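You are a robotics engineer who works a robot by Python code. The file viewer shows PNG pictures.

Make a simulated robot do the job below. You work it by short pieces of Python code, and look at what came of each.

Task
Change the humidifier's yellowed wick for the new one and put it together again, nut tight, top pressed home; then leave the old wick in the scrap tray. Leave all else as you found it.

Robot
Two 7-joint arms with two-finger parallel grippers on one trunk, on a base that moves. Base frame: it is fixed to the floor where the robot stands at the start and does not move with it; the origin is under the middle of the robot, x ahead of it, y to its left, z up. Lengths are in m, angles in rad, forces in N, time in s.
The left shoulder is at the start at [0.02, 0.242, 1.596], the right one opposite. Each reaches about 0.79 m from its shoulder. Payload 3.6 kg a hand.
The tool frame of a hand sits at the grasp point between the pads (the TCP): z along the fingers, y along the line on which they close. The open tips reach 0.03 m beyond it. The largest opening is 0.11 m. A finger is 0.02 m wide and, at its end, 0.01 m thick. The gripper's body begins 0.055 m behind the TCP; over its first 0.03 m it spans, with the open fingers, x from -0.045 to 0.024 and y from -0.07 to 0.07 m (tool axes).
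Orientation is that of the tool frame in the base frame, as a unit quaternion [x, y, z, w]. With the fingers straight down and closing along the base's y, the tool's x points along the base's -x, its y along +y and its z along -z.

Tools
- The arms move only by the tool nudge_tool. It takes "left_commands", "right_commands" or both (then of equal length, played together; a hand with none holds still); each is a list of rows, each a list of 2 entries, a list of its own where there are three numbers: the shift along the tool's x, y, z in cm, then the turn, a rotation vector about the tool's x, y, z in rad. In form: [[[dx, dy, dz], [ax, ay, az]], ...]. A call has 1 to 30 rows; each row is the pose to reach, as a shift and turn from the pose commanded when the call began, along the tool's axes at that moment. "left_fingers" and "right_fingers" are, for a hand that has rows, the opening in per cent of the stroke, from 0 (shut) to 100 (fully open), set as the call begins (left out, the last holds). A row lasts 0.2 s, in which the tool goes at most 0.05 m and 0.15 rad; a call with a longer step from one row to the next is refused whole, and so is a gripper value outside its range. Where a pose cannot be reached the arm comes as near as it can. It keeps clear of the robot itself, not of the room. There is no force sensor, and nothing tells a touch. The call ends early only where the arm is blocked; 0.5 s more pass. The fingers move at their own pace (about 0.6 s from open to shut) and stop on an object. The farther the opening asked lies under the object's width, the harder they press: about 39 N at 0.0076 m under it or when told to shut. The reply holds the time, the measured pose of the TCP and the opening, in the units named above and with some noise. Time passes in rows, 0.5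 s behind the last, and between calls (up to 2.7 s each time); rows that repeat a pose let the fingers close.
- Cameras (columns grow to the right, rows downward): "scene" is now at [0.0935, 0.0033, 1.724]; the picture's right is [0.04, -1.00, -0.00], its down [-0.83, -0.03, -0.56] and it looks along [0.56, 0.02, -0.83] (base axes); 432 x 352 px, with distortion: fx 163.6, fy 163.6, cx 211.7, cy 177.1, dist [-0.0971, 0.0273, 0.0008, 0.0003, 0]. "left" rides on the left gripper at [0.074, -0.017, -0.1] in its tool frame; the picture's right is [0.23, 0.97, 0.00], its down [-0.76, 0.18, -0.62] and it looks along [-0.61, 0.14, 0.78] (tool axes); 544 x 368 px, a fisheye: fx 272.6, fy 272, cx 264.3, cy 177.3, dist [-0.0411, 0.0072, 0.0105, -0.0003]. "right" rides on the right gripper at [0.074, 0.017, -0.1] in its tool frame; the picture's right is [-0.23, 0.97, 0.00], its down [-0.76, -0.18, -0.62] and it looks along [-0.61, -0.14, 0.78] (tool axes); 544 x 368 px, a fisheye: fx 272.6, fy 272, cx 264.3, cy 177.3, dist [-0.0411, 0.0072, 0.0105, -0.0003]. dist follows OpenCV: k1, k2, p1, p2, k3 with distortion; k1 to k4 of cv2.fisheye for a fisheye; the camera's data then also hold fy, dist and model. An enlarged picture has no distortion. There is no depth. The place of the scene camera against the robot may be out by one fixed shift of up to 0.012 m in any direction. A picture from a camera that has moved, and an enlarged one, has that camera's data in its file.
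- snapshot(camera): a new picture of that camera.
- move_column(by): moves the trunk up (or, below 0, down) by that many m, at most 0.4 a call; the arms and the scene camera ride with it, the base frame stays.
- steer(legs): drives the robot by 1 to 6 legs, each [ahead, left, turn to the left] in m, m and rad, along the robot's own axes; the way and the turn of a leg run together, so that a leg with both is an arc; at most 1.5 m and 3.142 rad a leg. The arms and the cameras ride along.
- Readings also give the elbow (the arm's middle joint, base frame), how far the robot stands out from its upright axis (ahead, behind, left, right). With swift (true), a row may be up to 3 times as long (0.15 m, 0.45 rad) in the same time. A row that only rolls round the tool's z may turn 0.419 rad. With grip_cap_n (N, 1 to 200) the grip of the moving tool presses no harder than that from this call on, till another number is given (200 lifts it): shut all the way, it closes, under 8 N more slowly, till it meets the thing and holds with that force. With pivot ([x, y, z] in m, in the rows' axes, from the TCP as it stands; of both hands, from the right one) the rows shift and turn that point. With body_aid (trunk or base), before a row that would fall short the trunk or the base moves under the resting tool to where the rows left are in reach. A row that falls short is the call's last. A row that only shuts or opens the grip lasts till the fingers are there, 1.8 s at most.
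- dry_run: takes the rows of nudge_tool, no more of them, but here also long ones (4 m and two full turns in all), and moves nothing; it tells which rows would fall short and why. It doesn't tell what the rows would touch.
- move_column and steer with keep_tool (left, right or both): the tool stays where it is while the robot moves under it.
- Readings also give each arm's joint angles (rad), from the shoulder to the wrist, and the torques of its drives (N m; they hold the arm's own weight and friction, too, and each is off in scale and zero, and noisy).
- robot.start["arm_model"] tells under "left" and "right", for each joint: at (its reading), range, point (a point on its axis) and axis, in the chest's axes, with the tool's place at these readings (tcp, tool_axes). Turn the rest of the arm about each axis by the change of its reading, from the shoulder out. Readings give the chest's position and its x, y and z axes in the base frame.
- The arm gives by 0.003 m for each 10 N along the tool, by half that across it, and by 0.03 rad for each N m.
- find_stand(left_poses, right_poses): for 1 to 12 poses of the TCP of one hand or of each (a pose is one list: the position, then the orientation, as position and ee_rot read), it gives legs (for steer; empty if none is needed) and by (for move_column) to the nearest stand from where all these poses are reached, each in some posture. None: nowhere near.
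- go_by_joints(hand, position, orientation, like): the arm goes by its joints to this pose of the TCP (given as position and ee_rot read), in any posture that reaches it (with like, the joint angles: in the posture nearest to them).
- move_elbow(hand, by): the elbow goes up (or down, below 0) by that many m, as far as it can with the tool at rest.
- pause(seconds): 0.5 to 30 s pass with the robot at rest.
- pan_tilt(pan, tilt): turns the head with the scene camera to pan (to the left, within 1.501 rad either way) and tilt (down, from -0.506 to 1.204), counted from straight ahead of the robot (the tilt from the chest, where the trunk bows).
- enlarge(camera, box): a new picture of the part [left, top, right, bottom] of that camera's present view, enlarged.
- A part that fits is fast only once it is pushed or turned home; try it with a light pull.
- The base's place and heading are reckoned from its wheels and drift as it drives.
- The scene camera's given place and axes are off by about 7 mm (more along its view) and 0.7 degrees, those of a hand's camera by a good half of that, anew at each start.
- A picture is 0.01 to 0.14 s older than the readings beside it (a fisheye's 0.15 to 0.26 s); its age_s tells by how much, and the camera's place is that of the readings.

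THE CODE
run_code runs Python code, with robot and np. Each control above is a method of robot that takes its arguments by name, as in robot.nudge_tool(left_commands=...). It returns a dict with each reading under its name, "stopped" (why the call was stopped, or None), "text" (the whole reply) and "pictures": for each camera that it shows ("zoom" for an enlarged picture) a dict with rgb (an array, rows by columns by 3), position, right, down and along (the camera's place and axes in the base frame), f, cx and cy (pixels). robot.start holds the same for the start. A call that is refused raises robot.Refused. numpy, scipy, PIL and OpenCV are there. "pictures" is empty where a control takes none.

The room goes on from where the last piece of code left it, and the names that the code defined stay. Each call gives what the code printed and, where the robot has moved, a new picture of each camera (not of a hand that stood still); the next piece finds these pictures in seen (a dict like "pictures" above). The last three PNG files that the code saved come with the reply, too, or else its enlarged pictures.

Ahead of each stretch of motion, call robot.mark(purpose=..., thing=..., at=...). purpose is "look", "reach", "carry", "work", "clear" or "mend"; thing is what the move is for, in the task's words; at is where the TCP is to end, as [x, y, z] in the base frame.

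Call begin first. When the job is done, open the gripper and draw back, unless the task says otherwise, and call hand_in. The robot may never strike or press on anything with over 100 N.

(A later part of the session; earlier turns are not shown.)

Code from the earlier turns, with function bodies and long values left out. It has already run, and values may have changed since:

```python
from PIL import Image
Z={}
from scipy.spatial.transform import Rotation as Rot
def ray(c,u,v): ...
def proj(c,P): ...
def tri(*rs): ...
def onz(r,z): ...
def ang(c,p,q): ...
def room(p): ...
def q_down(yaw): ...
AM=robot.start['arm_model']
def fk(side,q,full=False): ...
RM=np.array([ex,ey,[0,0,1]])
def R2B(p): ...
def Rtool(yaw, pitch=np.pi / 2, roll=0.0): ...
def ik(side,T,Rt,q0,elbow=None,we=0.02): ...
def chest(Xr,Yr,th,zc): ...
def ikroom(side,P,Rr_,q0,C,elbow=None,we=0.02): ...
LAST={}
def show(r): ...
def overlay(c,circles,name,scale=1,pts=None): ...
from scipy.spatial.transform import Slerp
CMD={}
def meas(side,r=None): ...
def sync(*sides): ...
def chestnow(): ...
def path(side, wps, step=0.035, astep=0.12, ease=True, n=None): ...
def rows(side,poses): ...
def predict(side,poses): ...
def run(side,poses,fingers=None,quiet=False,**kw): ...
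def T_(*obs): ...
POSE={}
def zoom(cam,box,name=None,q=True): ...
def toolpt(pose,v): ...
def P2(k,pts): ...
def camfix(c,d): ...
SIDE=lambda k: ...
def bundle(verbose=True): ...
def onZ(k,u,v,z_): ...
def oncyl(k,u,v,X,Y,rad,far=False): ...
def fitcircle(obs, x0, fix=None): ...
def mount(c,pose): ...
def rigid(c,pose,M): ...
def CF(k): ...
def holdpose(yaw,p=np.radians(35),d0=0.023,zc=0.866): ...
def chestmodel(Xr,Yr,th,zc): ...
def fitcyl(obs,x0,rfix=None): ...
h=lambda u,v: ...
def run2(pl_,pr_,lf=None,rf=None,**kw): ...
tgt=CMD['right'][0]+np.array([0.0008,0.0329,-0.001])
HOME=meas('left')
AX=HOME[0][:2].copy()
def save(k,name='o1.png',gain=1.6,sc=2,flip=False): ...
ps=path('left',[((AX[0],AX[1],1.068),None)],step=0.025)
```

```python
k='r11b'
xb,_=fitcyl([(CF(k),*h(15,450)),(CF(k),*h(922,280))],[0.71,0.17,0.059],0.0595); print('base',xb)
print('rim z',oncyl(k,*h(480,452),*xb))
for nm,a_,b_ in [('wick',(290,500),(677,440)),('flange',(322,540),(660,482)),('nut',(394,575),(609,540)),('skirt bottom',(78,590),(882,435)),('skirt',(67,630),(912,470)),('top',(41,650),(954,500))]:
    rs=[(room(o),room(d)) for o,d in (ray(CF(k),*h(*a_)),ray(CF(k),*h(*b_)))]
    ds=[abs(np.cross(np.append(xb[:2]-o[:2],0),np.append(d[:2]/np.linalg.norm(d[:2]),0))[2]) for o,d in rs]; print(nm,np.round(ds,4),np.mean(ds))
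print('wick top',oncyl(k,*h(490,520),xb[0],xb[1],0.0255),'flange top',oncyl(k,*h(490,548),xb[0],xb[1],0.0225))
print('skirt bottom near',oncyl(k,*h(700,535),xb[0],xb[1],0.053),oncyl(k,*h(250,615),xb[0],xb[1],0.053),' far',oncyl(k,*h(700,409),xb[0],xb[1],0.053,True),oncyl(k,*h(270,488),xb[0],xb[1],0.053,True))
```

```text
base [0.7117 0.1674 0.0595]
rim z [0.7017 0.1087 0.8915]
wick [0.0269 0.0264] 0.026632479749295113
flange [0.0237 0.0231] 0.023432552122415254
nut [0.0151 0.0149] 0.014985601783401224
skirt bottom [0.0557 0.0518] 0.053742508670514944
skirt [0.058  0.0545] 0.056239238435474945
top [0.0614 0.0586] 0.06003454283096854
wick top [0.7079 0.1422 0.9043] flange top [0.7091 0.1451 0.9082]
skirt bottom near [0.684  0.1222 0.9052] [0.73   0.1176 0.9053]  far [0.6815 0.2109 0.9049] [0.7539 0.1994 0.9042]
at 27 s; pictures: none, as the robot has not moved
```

```python
from scipy.spatial import cKDTree
def boxpts(lo,hi,d=0.006):
    g=[np.linspace(a,b,max(2,int((b-a)/d)+2)) for a,b in zip(lo,hi)]
    P=np.array(np.meshgrid(*g,indexing='ij')).reshape(3,-1).T
    m=np.zeros(len(P),bool)
    for i in range(3): m|=np.isclose(P[:,i],lo[i])|np.isclose(P[:,i],hi[i])
    return P[m]
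def cylpts(c,rad,z0,z1,d=0.005):
    out=[]
    for z_ in np.linspace(z0,z1,max(2,int((z1-z0)/d)+1)):
        t=np.linspace(0,2*np.pi,max(8,int(2*np.pi*rad/d)),endpoint=False); out.append(np.stack([c[0]+rad*np.cos(t),c[1]+rad*np.sin(t),z_+0*t],1))
    for z_ in (z0,z1):
        for r_ in np.arange(0.001,rad,d):
            t=np.linspace(0,2*np.pi,max(4,int(2*np.pi*r_/d)),endpoint=False); out.append(np.stack([c[0]+r_*np.cos(t),c[1]+r_*np.sin(t),z_+0*t],1))
    return np.vstack(out)
def sphpts(c,rad,n=350):
    i=np.arange(n)+.5; ph=np.arccos(1-2*i/n); th=np.pi*(1+5**.5)*i
    return np.array(c)+rad*np.stack([np.cos(th)*np.sin(ph),np.sin(th)*np.sin(ph),np.cos(ph)],1)
def capspts(a,b,rad): return np.vstack([sphpts(a+(b-a)*s,rad,120) for s in np.linspace(0,1,16)])
def handpts(side,g,fingers=True):
    sy=-1 if side=='left' else 1
    P=[boxpts((-0.026,-0.075,-0.115),(0.026,0.075,-0.055)),boxpts((-0.047,-0.025,-0.095),(-0.02,0.025,-0.055)),cylpts((0,0),0.04,-0.16,-0.115,0.008),sphpts((0,0,-0.19),0.06),
       boxpts((0.056,sy*0.017-0.022,-0.13),(0.098,sy*0.017+0.022,-0.085))]
    if fingers:
        for s in (-1,1):
            lo,hi=sorted((s*g/2,s*(g/2+0.010))); P.append(boxpts((-0.01,lo,0.005),(0.01,hi,0.03),0.004))
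            lo,hi=sorted((s*g/2,s*(g/2+0.016))); P.append(boxpts((-0.01,lo,-0.055),(0.01,hi,0.005),0.004))
    return np.vstack(P)
def armpts(side,pose,el,wr,g,fingers=True):
    Cn=chestnow(); sh=Cn[0]+Cn[1]@np.array(AM[side]['point'][1])
    return np.vstack([handpts(side,g,fingers)@pose[1].T+pose[0],capspts(el,wr,0.042),capspts(sh,el,0.052)])
def armnow(side):
    Cn=chestnow(); t,r_,p,_=fk(side,LAST[side+'_joint angles'],True)
    return armpts(side,meas(side),Cn[1]@p[3]+Cn[0],Cn[1]@p[5]+Cn[0],LAST[side+'_finger_gap'])
TZ=0.801; WALL=0.32
OBJ={'base':cylpts(AX,0.0595,TZ,0.8915),'stack':cylpts(AX,0.027,0.89,0.945),'new':cylpts((0.551,0.178),0.027,TZ,0.902),
     'tray':boxpts((0.797,0.052,TZ),(0.933,0.194,0.828)),'lamp':cylpts((0.58,-0.35),0.075,1.26,1.40,0.012),'dresser':boxpts((0.495,-0.6,0.85),(0.95,-0.235,0.935),0.015)}
def check(side,poses,g,load=None,skip=(),fingers=True,every=1):
    other='right' if side=='left' else 'left'
    trees={k:cKDTree(v) for k,v in OBJ.items() if k not in skip}
    if other not in skip: trees[other]=cKDTree(armnow(other))
    Cn=chestnow(); q=np.array(LAST[side+'_joint angles']); best={}; rg=np.array(AM[side]['range']); jm=(9,None); em=0
    dense=[];prev=CMD[side]
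    for ps_ in poses: dense+=[((prev[0]+ps_[0])/2,Slerp([0,1],Rot.from_matrix([prev[1],ps_[1]]))(0.5).as_matrix()),ps_]; prev=ps_
    for i,pose in enumerate(dense[::every]):
        q,e1,e2,el,wr=ikroom(side,pose[0],pose[1],q,Cn); em=max(em,e1,e2/10)
        m=np.minimum(q-rg[:,0],rg[:,1]-q)
        if m.min()<jm[0]: jm=(round(m.min(),2),'j%d'%(m.argmin()+1),i//2)
        sets={'arm':armpts(side,pose,el,wr,g,fingers)}
        if load is not None: sets['load']=load@pose[1].T+pose[0]
        for nm,P in sets.items():
            ds={k:t.query(P,distance_upper_bound=0.08)[0].min() for k,t in trees.items()}; ds['wall']=WALL-P[:,1].max(); ds['table']=P[P[:,0]>0.48][:,2].min()-TZ if (P[:,0]>0.48).any() else 1
            for k,d_ in ds.items():
                if d_<best.get((nm,k),(0.06,))[0]: best[(nm,k)]=(round(float(d_),3),i//2)
    print('rows',len(poses),'ik err',em,'joint margin',jm,'end q',np.round(q,2),'elbow',el); print(best)
TOPLOAD=np.vstack([cylpts((0,0),0.06,0.035,0.097),cylpts((0,0),0.056,0.097,0.1043)])
PARK=np.array([0.552,-0.003]); RP=Rtool(np.radians(-40))
ps=path('left',[((AX[0],AX[1],1.066),None),((0.66,0.168,1.062),Rtool(0,np.radians(85))),((0.565,0.15,1.035),Rtool(np.radians(-10),np.radians(80))),((0.543,0.06,1.0),Rtool(np.radians(-28),np.radians(84))),((PARK[0],PARK[1],0.94),RP),((PARK[0],PARK[1],0.915),RP)],step=0.03)
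check('left',ps,0.0375,TOPLOAD,skip=('stack',)); check('left',ps[2:3],0.0375,TOPLOAD); print(ps[2][0],ps[3][0])
```

```text
rows 16 ik err 0 joint margin (np.float64(0.0), 'j6', 4) end q [ 0.29 -0.17 -0.8   1.51  0.89 -2.27  0.64] elbow [0.301  0.1356 1.0661]
{('load', 'base'): (0.019, 0), ('load', 'right'): (0.007, 9), ('load', 'new'): (0.007, 9), ('arm', 'right'): (0.01, 15), ('load', 'table'): (0.01, 15)}
rows 1 ik err 0 joint margin (np.float64(0.12), 'j2', 0) end q [ 0.76 -0.28 -0.16  1.28  1.04 -2.7   1.09] elbow [0.4247 0.1566 1.1507]
{('load', 'base'): (0.04, 0), ('load', 'stack'): (0.001, 0), ('load', 'right'): (0.015, 0)}
[0.6992 0.1684 1.0649] [0.6703 0.1681 1.0628]
at 27 s; pictures: none, as the robot has not moved
```

```python
rd=np.radians
tR=cKDTree(armnow('right'))
for P in [(0.552,-0.003),(0.548,0.01),(0.548,0.02)]:
    for yw in (-60,-40,-20,0):
        pose=(np.array([P[0],P[1],0.905]),Rtool(rd(yw))); q,e1,e2,el,wr=ikroom('left',*pose,LAST['left_joint angles'],chestnow())
        A=armpts('left',pose,el,wr,0.06); d,i=tR.query(A); j=d.argmin(); print(P,yw,round(d[j],3),A[j])
stem={'stem':cylpts(AX,0.015,0.89,0.95)}; OBJ.update(stem); OBJ['stack']=cylpts(AX,0.027,0.89,0.909)
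t=np.linspace(0,2*np.pi,80,endpoint=False)
TOPLOAD=np.vstack([np.stack([r_*np.cos(t),r_*np.sin(t),z_+0*t],1) for r_,z_ in [(0.06,z_) for z_ in np.arange(0.04,0.098,0.005)]+[(0.056,0.1),(0.053,0.1043)]])
PARK=np.array([0.549,0.012]); RP=Rtool(rd(-30))
ps=path('left',[((AX[0],AX[1],1.04),None),((0.695,0.168,1.054),Rtool(0,rd(82))),((0.63,0.166,1.054),Rtool(0,rd(74))),((0.555,0.15,1.04),Rtool(rd(-8),rd(72))),((0.525,0.075,1.02),Rtool(rd(-20),rd(75))),((0.545,0.018,0.96),Rtool(rd(-30),rd(86))),((PARK[0],PARK[1],0.915),RP)],step=0.03)
check('left',ps,0.0375,TOPLOAD)
```

```text
(0.552, -0.003) -60 0.009 [0.6213 0.027  0.96  ]
(0.552, -0.003) -40 0.008 [0.6201 0.0377 0.9655]
(0.552, -0.003) -20 0.028 [0.6021 0.0586 0.96  ]
(0.552, -0.003) 0 0.03 [0.599 0.022 0.96 ]
(0.548, 0.01) -60 0.006 [0.6231 0.03   0.96  ]
(0.548, 0.01) -40 0.013 [0.6161 0.0507 0.96  ]
(0.548, 0.01) -20 0.03 [0.6007 0.0174 0.96  ]
(0.548, 0.01) 0 0.032 [0.595 0.035 0.96 ]
(0.548, 0.02) -60 0.002 [0.626 0.035 0.96 ]
(0.548, 0.02) -40 0.017 [0.6161 0.0607 0.96  ]
(0.548, 0.02) -20 0.027 [0.6007 0.0274 0.96  ]
(0.548, 0.02) 0 0.032 [0.595  0.0339 0.96  ]
rows 16 ik err 0 joint margin (np.float64(0.2), 'j2', 1) end q [ 0.28 -0.13 -0.79  1.56  0.92 -2.29  0.81] elbow [0.2967 0.1473 1.0631]
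{('arm', 'stem'): (0.035, 0), ('load', 'base'): (0.019, 0), ('load', 'stack'): (0.026, 0), ('load', 'stem'): (0.014, 3), ('load', 'right'): (0.015, 0), ('load', 'new'): (0.018, 9), ('arm', 'right'): (0.029, 15), ('load', 'table'): (0.01, 15)}
at 27 s; pictures: none, as the robot has not moved
```

```python
RP=Rtool(0); PARK=np.array([0.55,0.005])
ps=path('left',[((AX[0],AX[1],1.04),None),((0.695,0.168,1.054),Rtool(0,rd(82))),((0.63,0.166,1.054),Rtool(0,rd(74))),((0.555,0.15,1.04),Rtool(0,rd(72))),((0.522,0.075,1.02),Rtool(0,rd(75))),((0.543,0.013,0.96),Rtool(0,rd(86))),((PARK[0],PARK[1],0.915),RP)],step=0.028)
ps+= [(np.array([PARK[0],PARK[1],z_]),RP) for z_ in (0.908,0.904)]
check('left',ps,0.0375,TOPLOAD)
robot.mark(purpose='carry',thing='humidifier top',at=R2B(ps[-1][0]).tolist())
r=run('left',ps)
zoom('scene',[170,140,250,220],'s12'); zoom('right',[130,25,410,235],'r12'); zoom('scene',[185,150,220,185],'s12b')
```

```text
rows 19 ik err 0 joint margin (np.float64(0.16), 'j2', 13) end q [ 0.23 -0.2  -0.71  1.51  0.76 -2.22  1.21] elbow [0.2873 0.1225 1.0632]
{('arm', 'stem'): (0.035, 0), ('load', 'base'): (0.019, 0), ('load', 'stack'): (0.026, 0), ('load', 'stem'): (0.015, 4), ('load', 'right'): (0.015, 0), ('load', 'new'): (0.019, 9), ('arm', 'right'): (0.031, 18), ('load', 'table'): (-0.001, 18)}
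stopped: None t 31.4
  left room [0.5501 0.0047 0.905 ] gap 0.0375 elbow [0.3078 0.1597 1.0655] q [0.333, -0.089, -0.876, 1.52, 0.963, -2.224, 1.384] tq [9.09, -6.61, 1.92, 6.09, 0.08, 0.07, -0.1]
  right room [0.708  0.1112 0.8757] gap 0.1039 elbow [ 0.5317 -0.2448  1.1125] q [0.675, 0.154, -1.049, 0.878, 1.798, -0.618, -1.077] tq [13.46, -1.34, 5.15, 4.87, 0.46, 0.61, -0.1]
  robot x, y, heading [0.202, -0.122, 0.04]
  stands out [0.577, 0.297, 0.302, 0.343]
  chest position [0.2196, -0.1245, 1.3551]
  chest axes [[0.9985, 0.0378, -0.0397], [-0.0378, 0.9993, 0.0001], [0.0396, 0.0014, 0.9992]]
  head pan, tilt [0.042, 0.974]
  track err mm [ 0.1 -0.3  1. ] rad [-0.001  0.004  0.001]
at 31 s; pictures: scene, left, 091_zoom.png, 092_zoom.png, 093_zoom.png
```

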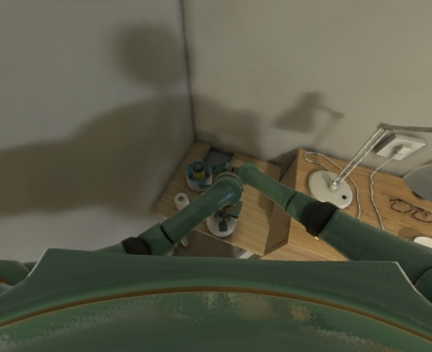

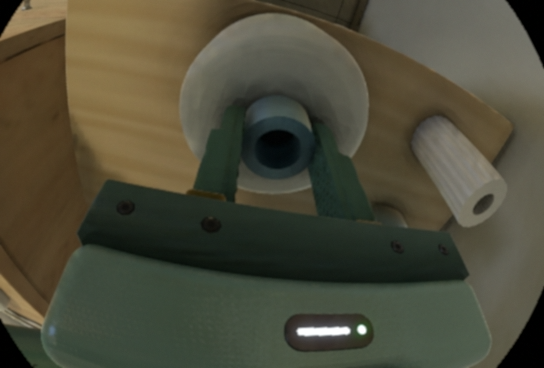

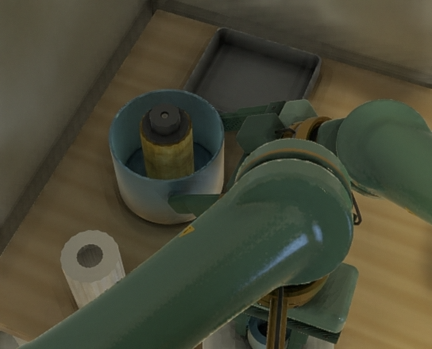

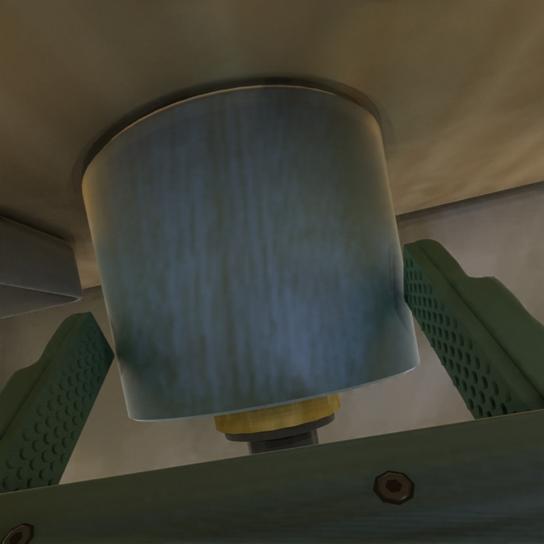

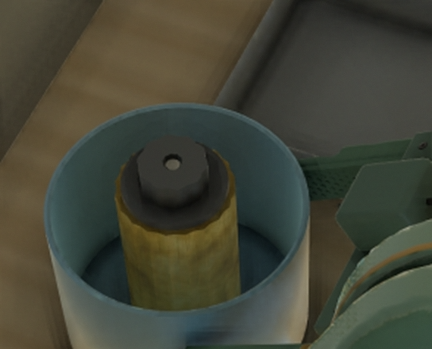

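```python
zoom('scene',[190,158,210,178],'s13'); save('s13','o1.png',gain=2.2,sc=2)
zoom('left',[400,100,520,235],'l13'); save('l13','o2.png',gain=1.3,sc=1.5)
zoom('left',[190,70,370,220],'l13b')
```

```text
at 31 s; pictures: o1.png, o2.png
```

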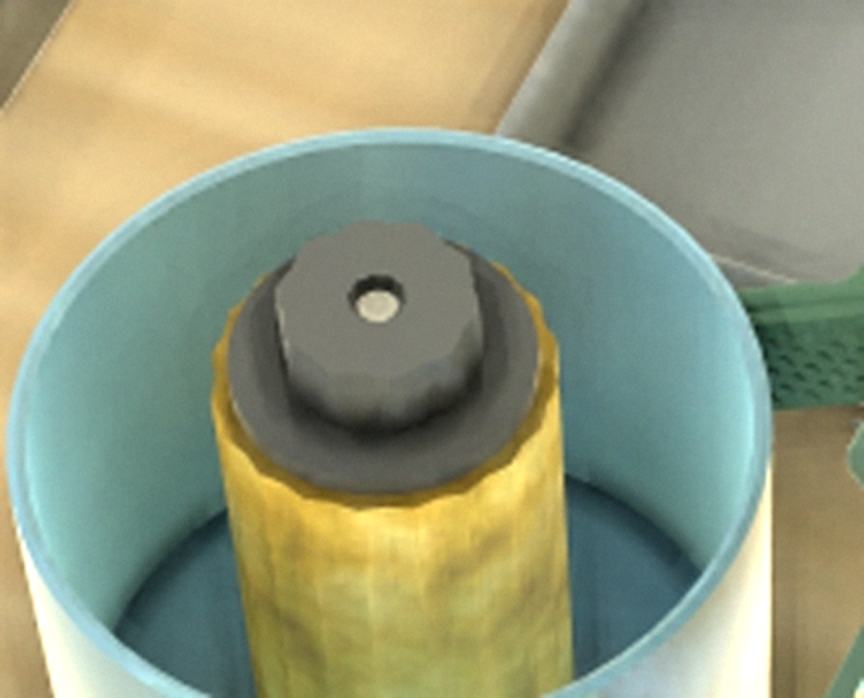

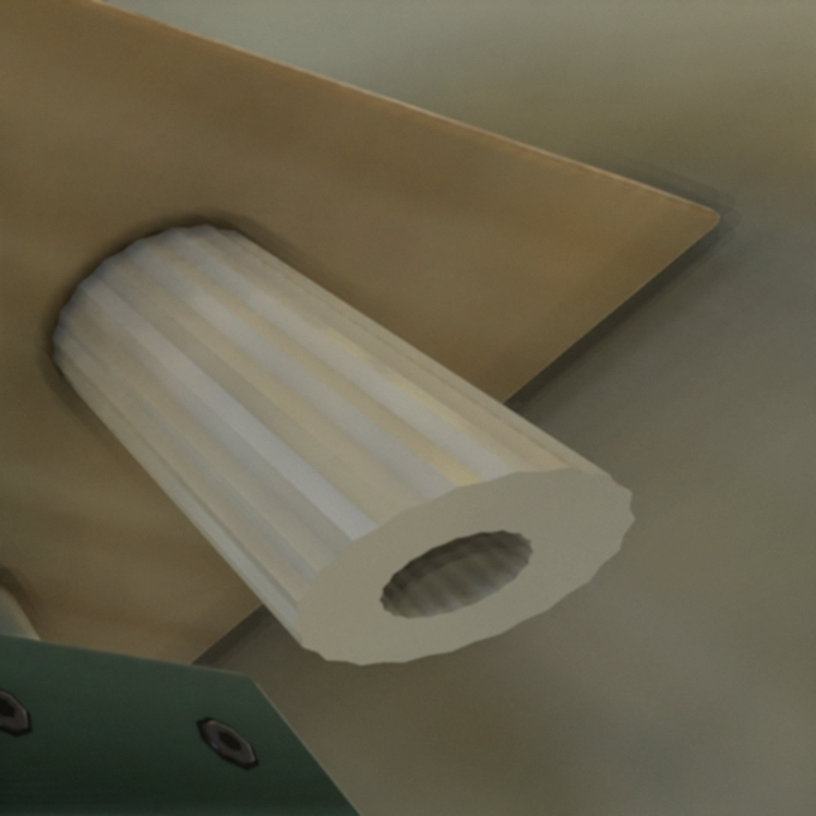

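```python
g15=lambda u,v:((u+.5)/1.5-.5,(v+.5)/1.5-.5)
wk=fitcircle([('l13',*g15(*p)) for p in [(381,598),(532,548),(450,543),(465,604),(505,531),(410,617)]],[0.55,0.18,0.9,0.012],{2:0.901}); print('new wick hole',wk)
print('new wick base',fitcircle([('l13',*g15(*p)) for p in [(54,345),(75,292),(130,245),(200,225)]],[0.55,0.18,0.8,0.0262],{2:0.801,3:0.0262}))
print('new wick top',fitcircle([('l13',*g15(*p)) for p in [(298,620),(634,510),(460,488),(480,641),(360,664),(570,469)]],[0.55,0.18,0.9,0.0262],{3:0.0262}))
print('corner',onZ('l13',*g15(720,217),0.801),onZ('l13',*g15(90,0),0.801),onZ('l13',*g15(192,663),0.801))
PARKPOSE=(CMD['left'][0].copy(),RP)
OBJ['top']=np.vstack([cylpts(PARK,0.06,TZ,0.871),cylpts(PARK,0.0187,0.87,0.896)]); OBJ['stem']=cylpts(AX,0.0155,0.9,0.925)
ps=path('left',[((PARK[0],PARK[1],0.945),None),((0.565,0.09,0.975),None),((0.63,0.155,0.985),Rtool(rd(-10))),((0.712,0.168,0.985),Rtool(rd(-35)))],step=0.035)
check('left',ps,0.057)
robot.mark(purpose='clear',thing='humidifier top',at=R2B((PARK[0],PARK[1],0.945)).tolist())
r=run('left',[CMD['left']],fingers=52,quiet=True)
robot.mark(purpose='reach',thing='nut',at=R2B((0.712,0.168,0.941)).tolist())
r=run('left',ps)
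zoom('left',[190,20,370,200],'l14'); save('l14','o1.png',gain=1.5,sc=2)
```

```text
new wick hole (array([0.5531, 0.1729, 0.901 , 0.0111]), array([ 0.2,  0.2, -0.4, -0.4,  0.1,  0.1]))
new wick base (array([0.5538, 0.1764, 0.801 , 0.0262]), array([ 0. , -0.1,  0.1, -0. ]))
new wick top (array([0.5553, 0.1791, 0.8977, 0.0262]), array([-0. ,  0.1, -0. , -0.1,  0.1,  0. ]))
corner [0.4964 0.2983 0.801 ] [0.4893 0.1099 0.801 ] [0.6826 0.2922 0.801 ]
rows 12 ik err 0 joint margin (np.float64(0.14), 'j6', 4) end q [ 0.85 -0.03 -0.63  1.02  1.16 -2.13  0.36] elbow [0.4287 0.2243 1.1581]
{('arm', 'top'): (0.01, 0), ('arm', 'right'): (0.029, 6), ('arm', 'new'): (0.047, 4), ('arm', 'wall'): (0.042, 9), ('arm', 'stack'): (0.046, 8), ('arm', 'stem'): (0.03, 9)}
  track err mm [-1.3 -0.6 -1.3] rad [-0.     0.002  0.001]
stopped: None t 34.9
  left room [0.7105 0.1679 0.9854] gap 0.0575 elbow [0.4268 0.2305 1.1625] q [0.873, -0.003, -0.695, 1.021, 1.22, -2.115, 0.391] tq [16.14, -2.32, 3.21, 4.35, -0.03, 0.13, -0.15]
  right room [0.708  0.1112 0.8757] gap 0.1039 elbow [ 0.5317 -0.2448  1.1125] q [0.674, 0.152, -1.047, 0.876, 1.799, -0.618, -1.08] tq [13.74, -1.87, 4.96, 5.13, 0.4, 0.56, -0.01]
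  robot x, y, heading [0.202, -0.122, 0.04]
  stands out [0.588, 0.297, 0.306, 0.343]
  chest position [0.2194, -0.1244, 1.3554]
  chest axes [[0.9985, 0.0379, -0.0394], [-0.0379, 0.9993, 0.0], [0.0394, 0.0015, 0.9992]]
  head pan, tilt [0.042, 0.974]
  track err mm [-1.5 -0.1  0.4] rad [0.002 0.002 0.001]
at 35 s; pictures: scene, left, o1.png
```

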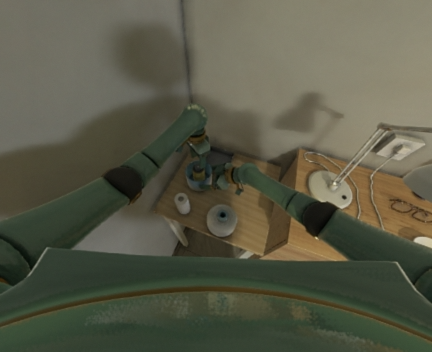

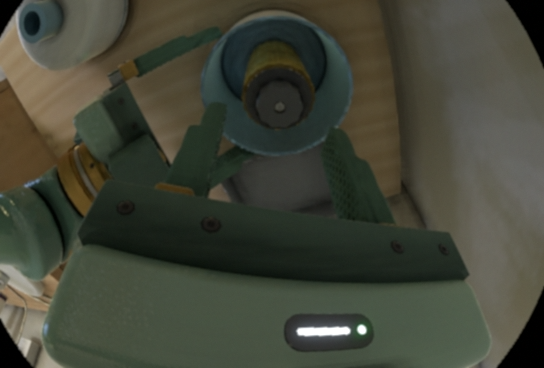

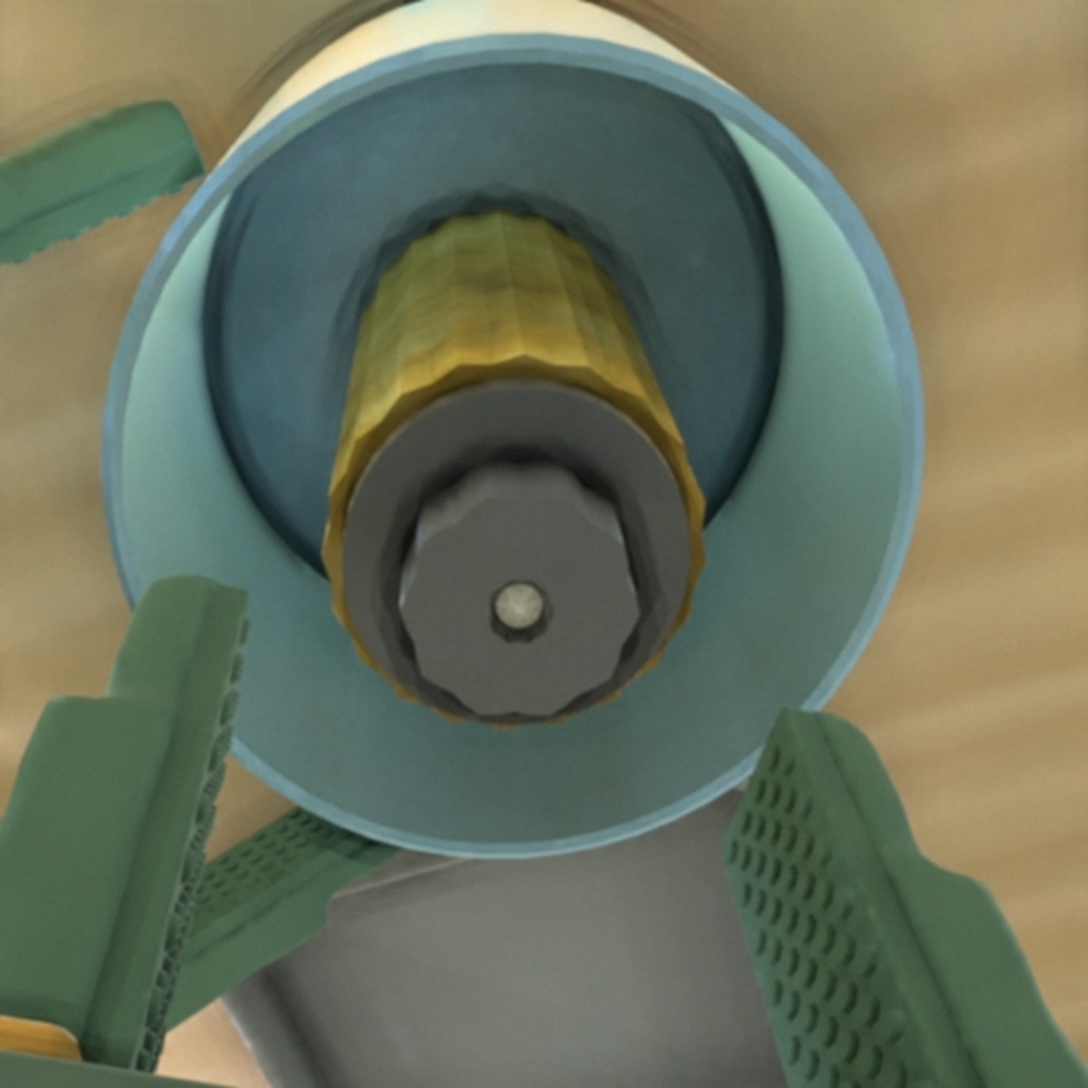

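```python
def fc(k,pts,x0,fix=None,sc=2): return fitcircle([(k,(u+.5)/sc-.5,(v+.5)/sc-.5) for u,v in pts],x0,fix)
rim=[(103,450),(925,430),(515,33),(510,858),(205,178),(810,150),(835,690),(235,757)]
print('rim',fc('l14',rim,[0.71,0.17,0.89,0.0595],{3:0.0595}),fc('l14',rim,[0.71,0.17,0.89,0.0595],{2:0.8915}))
print('flange',fc('l14',[(343,550),(691,550),(518,381),(392,432),(645,432)],[0.71,0.17,0.908,0.0234],{2:0.908}))
for z_ in (0.92,0.924,0.928): print('hole',onZ('l14',*h(521,611),z_),np.linalg.norm(onZ('l14',*h(399,603),z_)-onZ('l14',*h(640,612),z_)))
Z['l14f']=seen['left']; POSE['l14f']=(meas('left'),meas('right'))
print('table edge',[onZ('l14f',*uv,0.801) for uv in [(381,5),(395,70),(402,190)]])
zoom('left',[340,20,480,220],'l14w')
q=np.array(LAST['left_joint angles'])
for yw in range(-35,-200,-20):
    q,e1,e2,el,wr=ikroom('left',CMD['left'][0],Rtool(rd(yw)),q,chestnow()); print(yw,np.round(q,2),el)
```

```text
rim (array([0.712 , 0.1715, 0.8935, 0.0595]), array([-0.2,  0. , -0.1,  0.2,  0.3, -0.1, -0.1, -0.2])) (array([0.7127, 0.1713, 0.8915, 0.0601]), array([-0.2,  0. , -0.1,  0.2,  0.3, -0.1, -0.1, -0.2]))
flange (array([0.7123, 0.1714, 0.908 , 0.0241]), array([-0.1,  0.1, -0.1,  0.3, -0.1]))
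hole [0.714  0.1709 0.92  ] 0.03207644232155528
hole [0.7123 0.1713 0.924 ] 0.03132380828195712
hole [0.7105 0.1717 0.928 ] 0.03057117424235886
table edge [array([0.6831, 0.3061, 0.801 ]), array([0.7631, 0.3045, 0.801 ]), array([0.9607, 0.2949, 0.801 ])]
-35 [ 0.88 -0.01 -0.7   1.01  1.22 -2.1   0.38] [0.4301 0.2322 1.1626]
-55 [ 0.89  0.01 -0.73  1.01  1.25 -2.09  0.04] [0.4311 0.2367 1.1651]
-75 [ 0.9   0.02 -0.77  1.01  1.28 -2.07 -0.3 ] [0.432  0.2407 1.1677]
-95 [ 0.91  0.04 -0.8   1.01  1.3  -2.06 -0.64] [0.4329 0.2442 1.1701]
-115 [ 0.93  0.05 -0.83  1.01  1.32 -2.04 -0.98] [0.4337 0.2474 1.1724]
-135 [ 0.94  0.06 -0.86  1.01  1.34 -2.03 -1.33] [0.4345 0.2502 1.1746]
-155 [ 0.95  0.06 -0.89  1.01  1.36 -2.02 -1.67] [0.4352 0.2527 1.1767]
-175 [ 0.96  0.07 -0.91  1.01  1.38 -2.   -2.02] [0.4359 0.2549 1.1786]
-195 [ 0.96  0.08 -0.93  1.01  1.39 -1.99 -2.37] [0.4366 0.2569 1.1805]
at 35 s; pictures: 102_zoom.png
```

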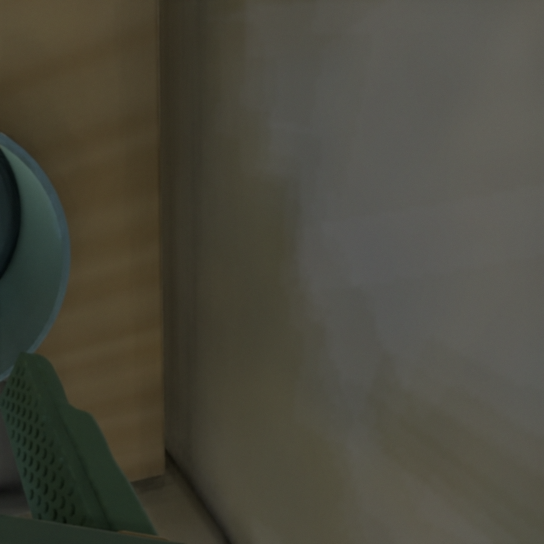

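```python
AX=np.array([0.7124,0.1713]); WALL=0.32
YAW=-203
tp=np.array([AX[0],AX[1],0.975])
q0=np.array(LAST['left_joint angles']); qg=q0.copy(); qg[6]=-2.6
q,e1,e2,el,wr=ikroom('left',tp,Rtool(rd(YAW)),qg,chestnow(),elbow=(0.42,0.175,1.13),we=0.004); print(np.round(q,2),e1,e2,el)
Cn=chestnow()
for s_ in np.linspace(0,1,5):
    t,r_,p,_=fk('left',q0*(1-s_)+q*s_,True); print(Cn[1]@t+Cn[0],Cn[1]@p[3]+Cn[0])
def gbj(side,p,Rr_,q):
    r=robot.go_by_joints(hand=side,position=R2B(p).tolist(),orientation=Rot.from_matrix(RM.T@Rr_).as_quat().tolist(),like=list(map(float,q))); show(r)
    CMD[side]=(np.array(p,float),Rr_); pm,Rm=meas(side); print('  track err mm',np.round((pm-p)*1000,1),np.round(Rot.from_matrix(Rm@Rr_.T).as_rotvec(),3)); return r
r=gbj('left',tp,Rtool(rd(YAW)),q)
zoom('left',[190,20,370,200],'l15'); save('l15','o1.png',gain=1.5,sc=2)
```

```text
[ 0.8  -0.12 -0.43  0.98  0.95 -2.14 -2.69] 0.0 0.0 [0.4247 0.1989 1.1494]
[0.7107 0.1687 0.9853] [0.4294 0.2327 1.1618]
[0.7132 0.1689 0.9845] [0.4286 0.2242 1.1585]
[0.7144 0.1695 0.9826] [0.4275 0.2157 1.1554]
[0.7141 0.1703 0.9794] [0.4262 0.2073 1.1523]
[0.7124 0.1713 0.975 ] [0.4247 0.1989 1.1494]
stopped: None t 38.9
  left room [0.7117 0.1715 0.975 ] gap 0.0575 elbow [0.4238 0.2059 1.1502] q [0.801, -0.106, -0.457, 0.995, 0.984, -2.143, -2.665] tq [15.08, -3.05, 1.76, 5.0, 0.04, 0.0, -0.12]
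  right room [0.708  0.1112 0.8757] gap 0.1039 elbow [ 0.5347 -0.2423  1.1125] q [0.675, 0.155, -1.051, 0.88, 1.798, -0.616, -1.075] tq [13.19, -2.12, 5.13, 4.72, 0.51, 0.46, -0.11]
  robot x, y, heading [0.202, -0.122, 0.04]
  stands out [0.623, 0.297, 0.3, 0.344]
  chest position [0.2196, -0.1244, 1.3548]
  chest axes [[0.9985, 0.0378, -0.0398], [-0.0379, 0.9993, 0.0001], [0.0397, 0.0014, 0.9992]]
  head pan, tilt [0.042, 0.974]
  track err mm [-0.7  0.2  0. ] [-0.002 -0.002 -0.002]
at 39 s; pictures: scene, left, o1.png
```

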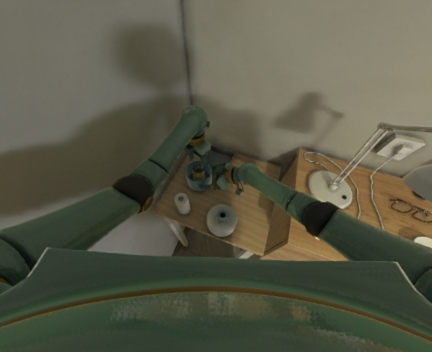

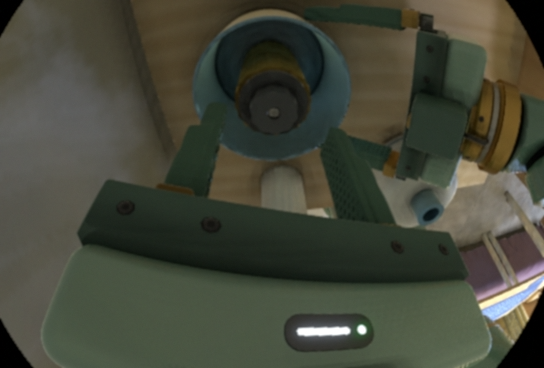

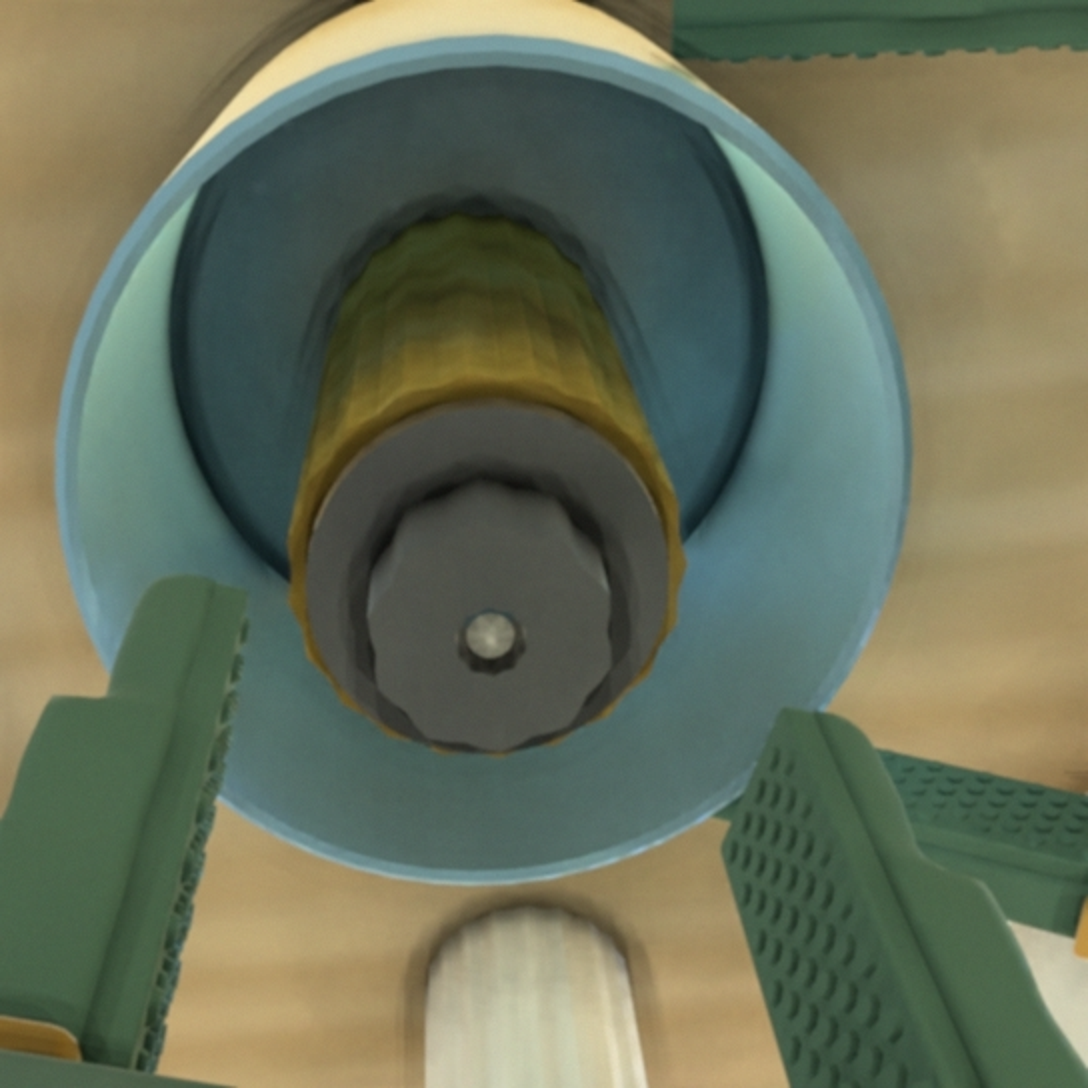

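```python
def T2(*obs):
    p,e=tri(*[ray(CF(k),u,v) for k,u,v in obs]); return room(p),e
print('hole',T2(('l14',*h(521,611)),('l15',*h(491,641))),'stem',T2(('l14',*h(519,605)),('l15',*h(490,635))))
rim15=[(56,470),(912,450),(490,35),(480,885),(180,168),(790,150),(820,710),(220,800)]
print(fitcircle([('l14',*h(*p)) for p in rim]+[('l15',*h(*p)) for p in rim15],[0.71,0.17,0.89,0.0595]))
print(fitcircle([('l14',*h(*p)) for p in [(343,550),(691,550),(518,381),(392,432),(645,432)]]+[('l15',*h(*p)) for p in [(306,580),(669,580),(490,399),(370,443),(625,458)]],[0.71,0.17,0.908,0.0234]))
```

```text
hole (array([0.7121, 0.1716, 0.9243]), [0.0002, 0.0002]) stem (array([0.7121, 0.1715, 0.9225]), [0.0003, 0.0003])
(array([0.7123, 0.1717, 0.8924, 0.0596]), array([ 0.3,  0. ,  0.1,  0.5,  0.6, -0.1,  0. ,  0.3,  0. , -0.3, -0.4,
       -0.1, -0.2,  0.1, -0.9,  0. ]))
(array([0.7121, 0.1716, 0.9082, 0.024 ]), array([ 0.1,  0. , -0.2,  0.3, -0.3,  0.1, -0.1,  0. ,  0.1, -0.2]))
at 39 s; pictures: none, as the robot has not moved
```

```python
AX=np.array([0.7121,0.1716])
lob=[onZ('l15',*h(*p),0.9243)[:2]-AX for p in [(603,568),(610,660),(573,722),(500,750),(420,738),(375,680),(368,595)]]
an=np.degrees([np.arctan2(v[1],v[0]) for v in lob]); print(np.round(an,1),np.round(an%36,1),[round(np.linalg.norm(v),4) for v in lob])
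ph=np.degrees(np.angle(np.mean(np.exp(1j*np.radians(an)*10))))/10; print('lobe phase',ph)
# closing axis direction = yaw+90; want it half way between lobes
c=[ph+18-90+36*k for k in range(-8,0)]; YAW=min(c,key=lambda y:abs(y+197)); print(YAW)
OBJ['base']=cylpts(AX,0.0596,TZ,0.8924); OBJ['stack']=cylpts(AX,0.027,0.89,0.9082); OBJ['stem']=cylpts(AX,0.0157,0.9,0.9243)
NZ=0.941
ps=path('left',[((AX[0],AX[1],NZ),Rtool(rd(YAW)))],n=4)
ps2=[(np.array([AX[0],AX[1],NZ]),Rtool(rd(y))) for y in np.arange(YAW,120,20)]
check('left',ps+ps2,0.05,skip=('stem',))
```

```text
[ -64.1 -109.9 -146.6  174.8  135.9   99.5   58.4] [ 7.9 34.1 33.4 30.8 27.9 27.5 22.4] [np.float64(0.0159), np.float64(0.0149), np.float64(0.0154), np.float64(0.0153), np.float64(0.0162), np.float64(0.0156), np.float64(0.0163)]
lobe phase -5.6309881764789
-185.6309881764789
rows 20 ik err 0 joint margin (np.float64(0.0), 'j2', 14) end q [ 0.76 -0.4   0.18  0.87  0.2  -1.92  2.43] elbow [0.4268 0.1294 1.155 ]
{('arm', 'base'): (0.019, 19), ('arm', 'stack'): (0.003, 19), ('arm', 'right'): (0.036, 1), ('arm', 'wall'): (0.043, 8)}
at 39 s; pictures: none, as the robot has not moved
```

```python
YAW=-197.0
robot.mark(purpose='reach',thing='nut',at=R2B((AX[0],AX[1],NZ)).tolist())
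r=run('left',path('left',[((AX[0],AX[1],NZ),Rtool(rd(YAW)))],n=4),fingers=42,quiet=True)
r=run('left',[CMD['left']],fingers=0)
zoom('right',[215,185,355,255],'r16'); zoom('left',[215,80,335,200],'l16')
def turn(dyaw,dz,step=0.3,**kw):
    global YAW
    n=int(np.ceil(abs(rd(dyaw))/step))+1
    w=np.ones(n); w[0]=0.5; w[-1]=0.5; s=np.cumsum(w)/w.sum()
    p0=CMD['left'][0].copy(); y0=YAW
    ps=[(p0+[0,0,dz*a],Rtool(rd(y0+dyaw*a))) for a in s]
    R0=CMD['left'][1]
    rw=[[(R0.T@(p-p0)*100).tolist(),[0,0,-rd(dyaw*a)]] for (p,_),a in zip(ps,s)]
    r=robot.nudge_tool(left_commands=rw,**kw); CMD['left']=ps[-1]; YAW=y0+dyaw; show(r)
    p,Rm=meas('left'); print('  YAW',YAW,'track err mm',np.round((p-CMD['left'][0])*1000,1),'rad',np.round(Rot.from_matrix(Rm@CMD['left'][1].T).as_rotvec(),3))
    if r['stopped']: print(r['text'])
    return r
robot.mark(purpose='work',thing='nut',at=R2B((AX[0],AX[1],NZ)).tolist())
r=turn(90,0.0006,step=0.25)
zoom('right',[215,185,355,255],'r17'); zoom('left',[215,80,335,200],'l17')
def pair(ks,name='o1.png',gain=1.7):
    Image.fromarray(np.hstack([np.clip(Z[k]['rgb'].astype(float)*gain,0,255).astype(np.uint8) for k in ks])).save(name)
pair(['r16','r17'],'o1.png'); pair(['l16','l17'],'o2.png')
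```

```text
track err mm [ 0.8  0.9 -0.2] rad [0.    0.002 0.003]
stopped: None t 40.9
  left room [0.7132 0.1724 0.9403] gap 0.0276 elbow [0.4255 0.2045 1.1502] q [0.806, -0.108, -0.496, 0.869, 0.909, -1.962, -2.662] tq [16.97, -2.89, 1.91, 5.06, -0.19, 0.16, -0.07]
  right room [0.7081 0.1114 0.8759] gap 0.1038 elbow [ 0.5347 -0.2423  1.1125] q [0.675, 0.155, -1.051, 0.88, 1.798, -0.618, -1.075] tq [13.42, -1.83, 5.02, 4.15, 0.43, 0.28, -0.11]
  robot x, y, heading [0.202, -0.122, 0.04]
  stands out [0.627, 0.297, 0.301, 0.344]
  chest position [0.2196, -0.1245, 1.3548]
  chest axes [[0.9985, 0.0379, -0.0397], [-0.0379, 0.9993, 0.0001], [0.0397, 0.0014, 0.9992]]
  head pan, tilt [0.042, 0.974]
  track err mm [ 1.1  0.8 -0.7] rad [-0.002  0.004  0.003]
stopped: None t 42.9
  left room [0.7128 0.1728 0.9405] gap 0.0276 elbow [0.4212 0.1738 1.1423] q [0.754, -0.227, -0.213, 0.883, 0.632, -1.991, -1.213] tq [14.86, -4.56, 0.5, 5.55, 0.05, -0.21, -0.08]
  right room [0.7072 0.1133 0.8754] gap 0.1038 elbow [ 0.5347 -0.2423  1.1125] q [0.675, 0.155, -1.051, 0.881, 1.798, -0.618, -1.077] tq [12.89, -0.34, 5.12, 4.29, 0.42, 0.42, -0.04]
  robot x, y, heading [0.202, -0.122, 0.04]
  stands out [0.59, 0.297, 0.306, 0.344]
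  chest position [0.2199, -0.1244, 1.3548]
  chest axes [[0.9985, 0.0378, -0.04], [-0.0378, 0.9993, 0.0001], [0.0399, 0.0014, 0.9992]]
  head pan, tilt [0.042, 0.974]
  YAW -107.0 track err mm [ 0.7  1.2 -1.1] rad [-0.001  0.001  0.001]
at 43 s; pictures: scene, left, o1.png, o2.png
```

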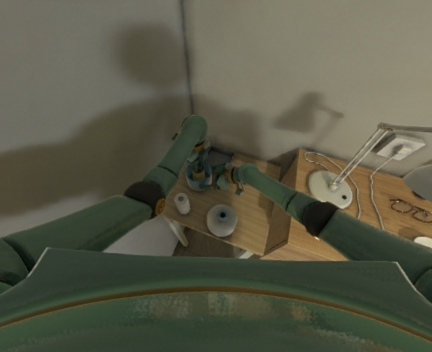

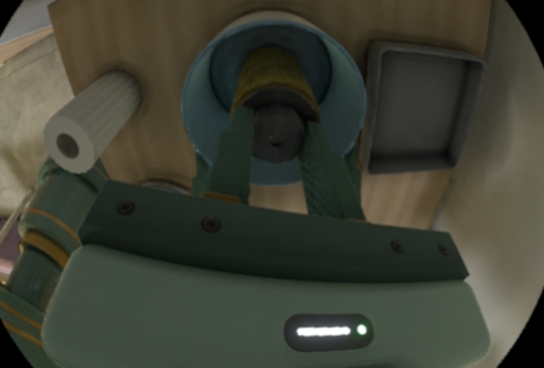

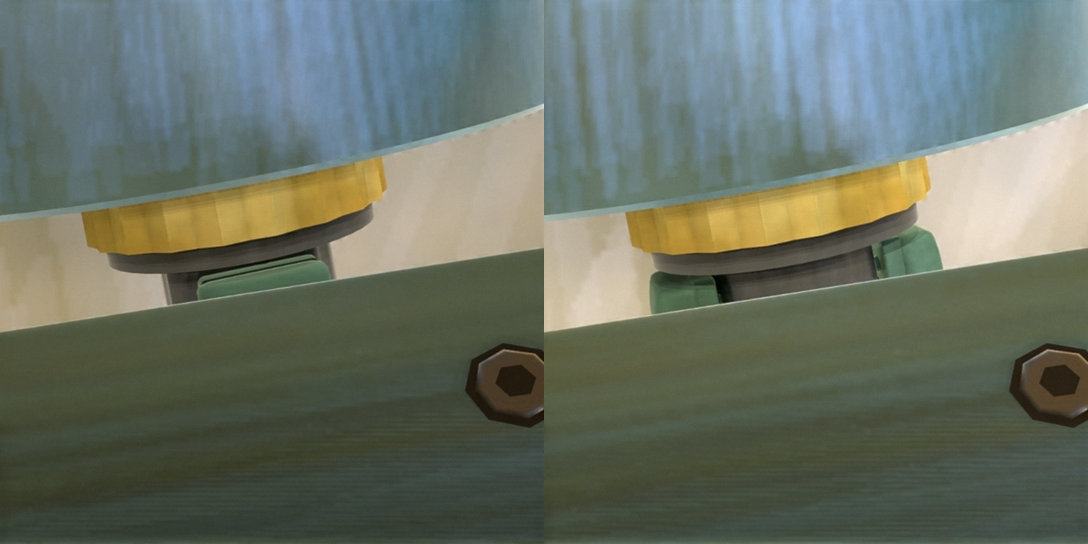

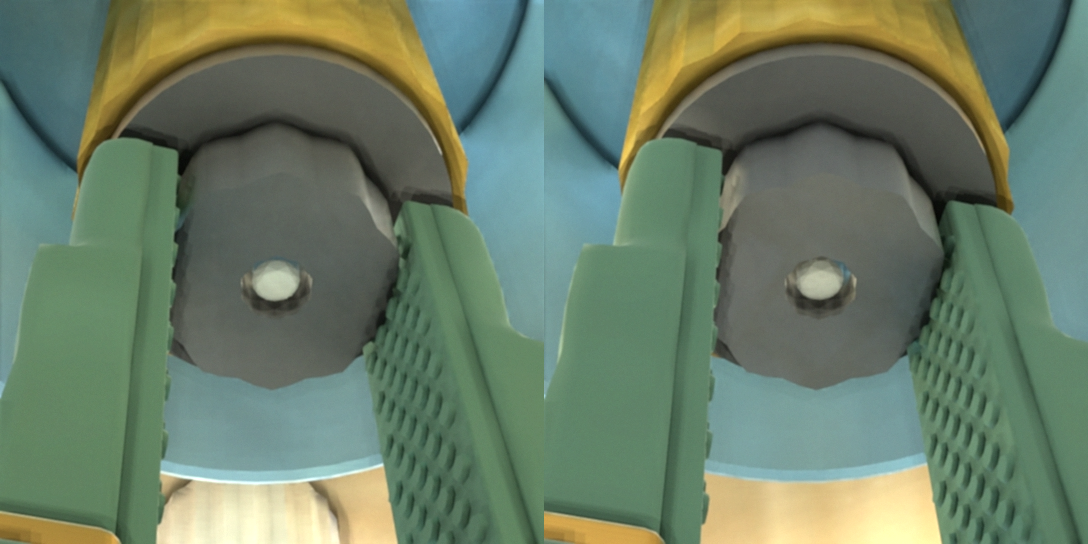

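```python
r=turn(222,0.0008,step=0.33)
zoom('right',[215,185,355,255],'r18'); zoom('left',[215,80,335,200],'l18')
pair(['r16','r18'],'o1.png'); pair(['l16','l18'],'o2.png')
```

```text
stopped: None t 45.8
  left room [0.7129 0.1725 0.9413] gap 0.0276 elbow [0.4258 0.1541 1.147 ] q [0.747, -0.295, -0.063, 0.88, 0.469, -1.977, 2.578] tq [15.8, -4.94, -0.59, 5.23, -0.02, -0.02, -0.09]
  right room [0.7073 0.1133 0.8754] gap 0.1036 elbow [ 0.5334 -0.2435  1.1131] q [0.674, 0.15, -1.045, 0.873, 1.801, -0.618, -1.087] tq [13.2, -0.56, 5.13, 4.07, 0.46, 0.41, 0.07]
  robot x, y, heading [0.202, -0.122, 0.04]
  stands out [0.59, 0.297, 0.308, 0.343]
  chest position [0.2195, -0.1238, 1.3551]
  chest axes [[0.9985, 0.0378, -0.0396], [-0.0378, 0.9993, 0.0001], [0.0395, 0.0014, 0.9992]]
  head pan, tilt [0.042, 0.974]
  YAW 115.0 track err mm [ 0.8  0.9 -1.1] rad [ 0.     0.    -0.001]
at 46 s; pictures: scene, left, o1.png, o2.png
```

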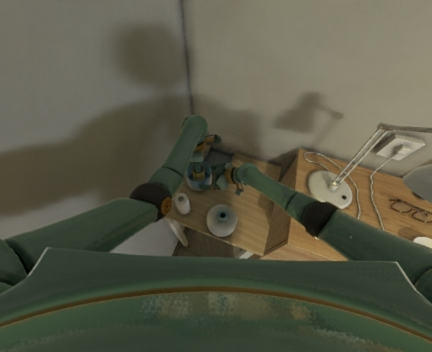

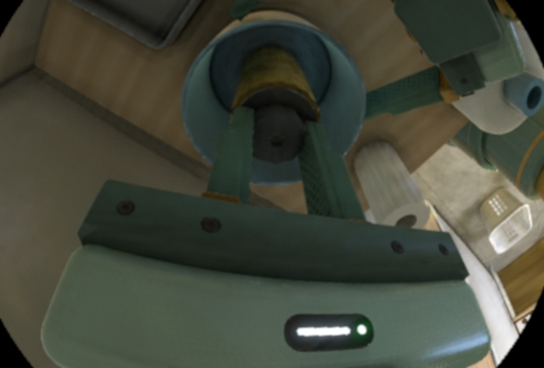

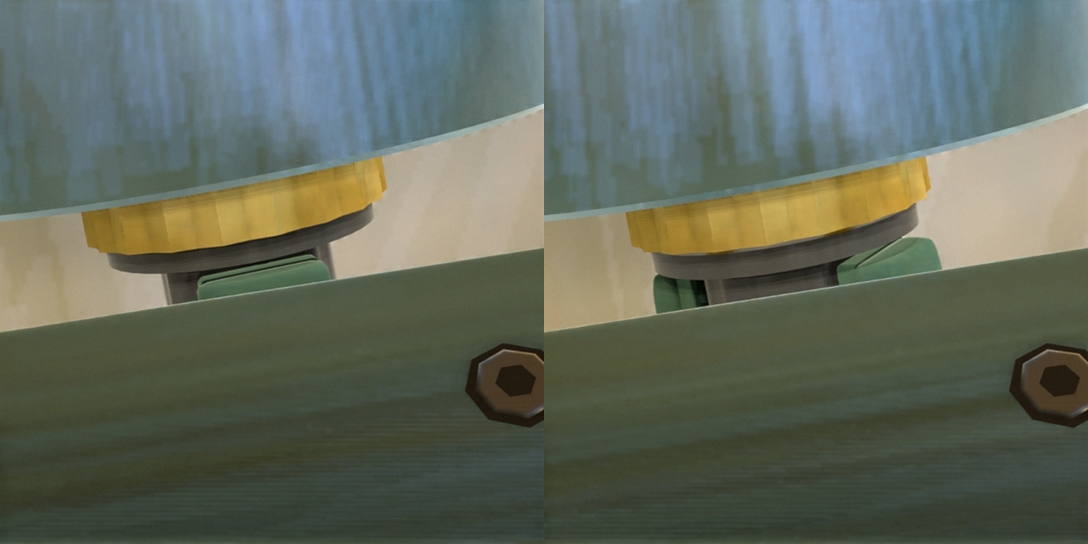

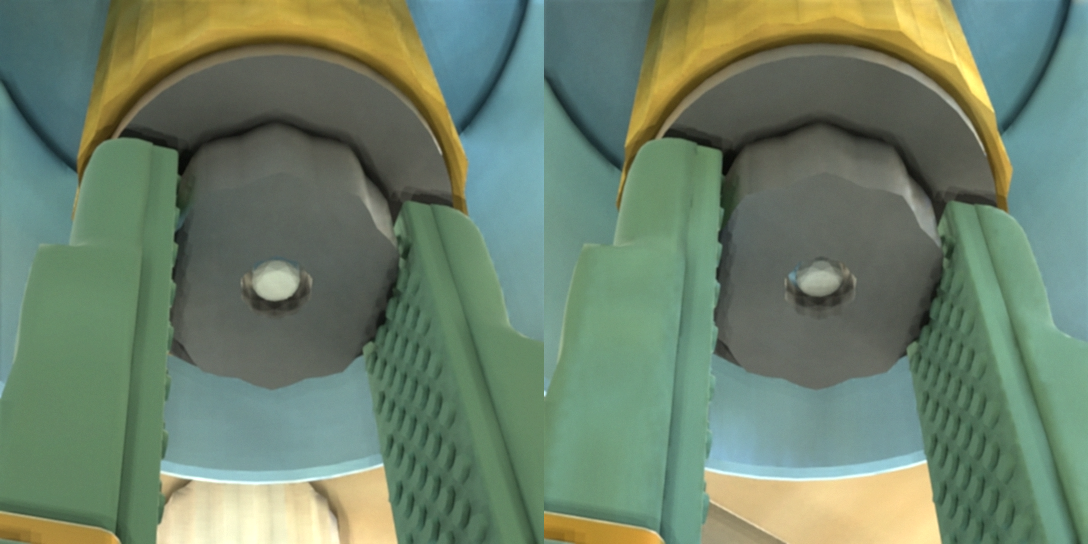

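```python
r=run('left',path('left',[(CMD['left'][0]+[0,0,0.003],None)],n=2))
zoom('right',[215,185,355,255],'r19'); zoom('left',[215,80,335,200],'l19')
pair(['r18','r19'],'o1.png'); pair(['l18','l19'],'o2.png')
```

```text
stopped: None t 46.5
  left room [0.7125 0.1723 0.9426] gap 0.0276 elbow [0.4232 0.1544 1.1484] q [0.747, -0.297, -0.061, 0.883, 0.468, -1.983, 2.58] tq [18.21, -5.25, -1.07, 6.44, 0.05, -0.2, -0.11]
  right room [0.708  0.1132 0.8761] gap 0.1036 elbow [ 0.5329 -0.2474  1.1144] q [0.674, 0.152, -1.045, 0.878, 1.805, -0.618, -1.087] tq [11.78, 0.39, 4.59, 2.78, 0.12, 0.34, 0.01]
  robot x, y, heading [0.202, -0.122, 0.04]
  stands out [0.59, 0.297, 0.308, 0.343]
  chest position [0.2196, -0.1237, 1.3551]
  chest axes [[0.9985, 0.0379, -0.0396], [-0.0379, 0.9993, 0.0], [0.0396, 0.0015, 0.9992]]
  head pan, tilt [0.042, 0.974]
  track err mm [ 0.4  0.7 -2.8] rad [ 0.003  0.001 -0.001]
at 47 s; pictures: scene, o1.png, o2.png
```

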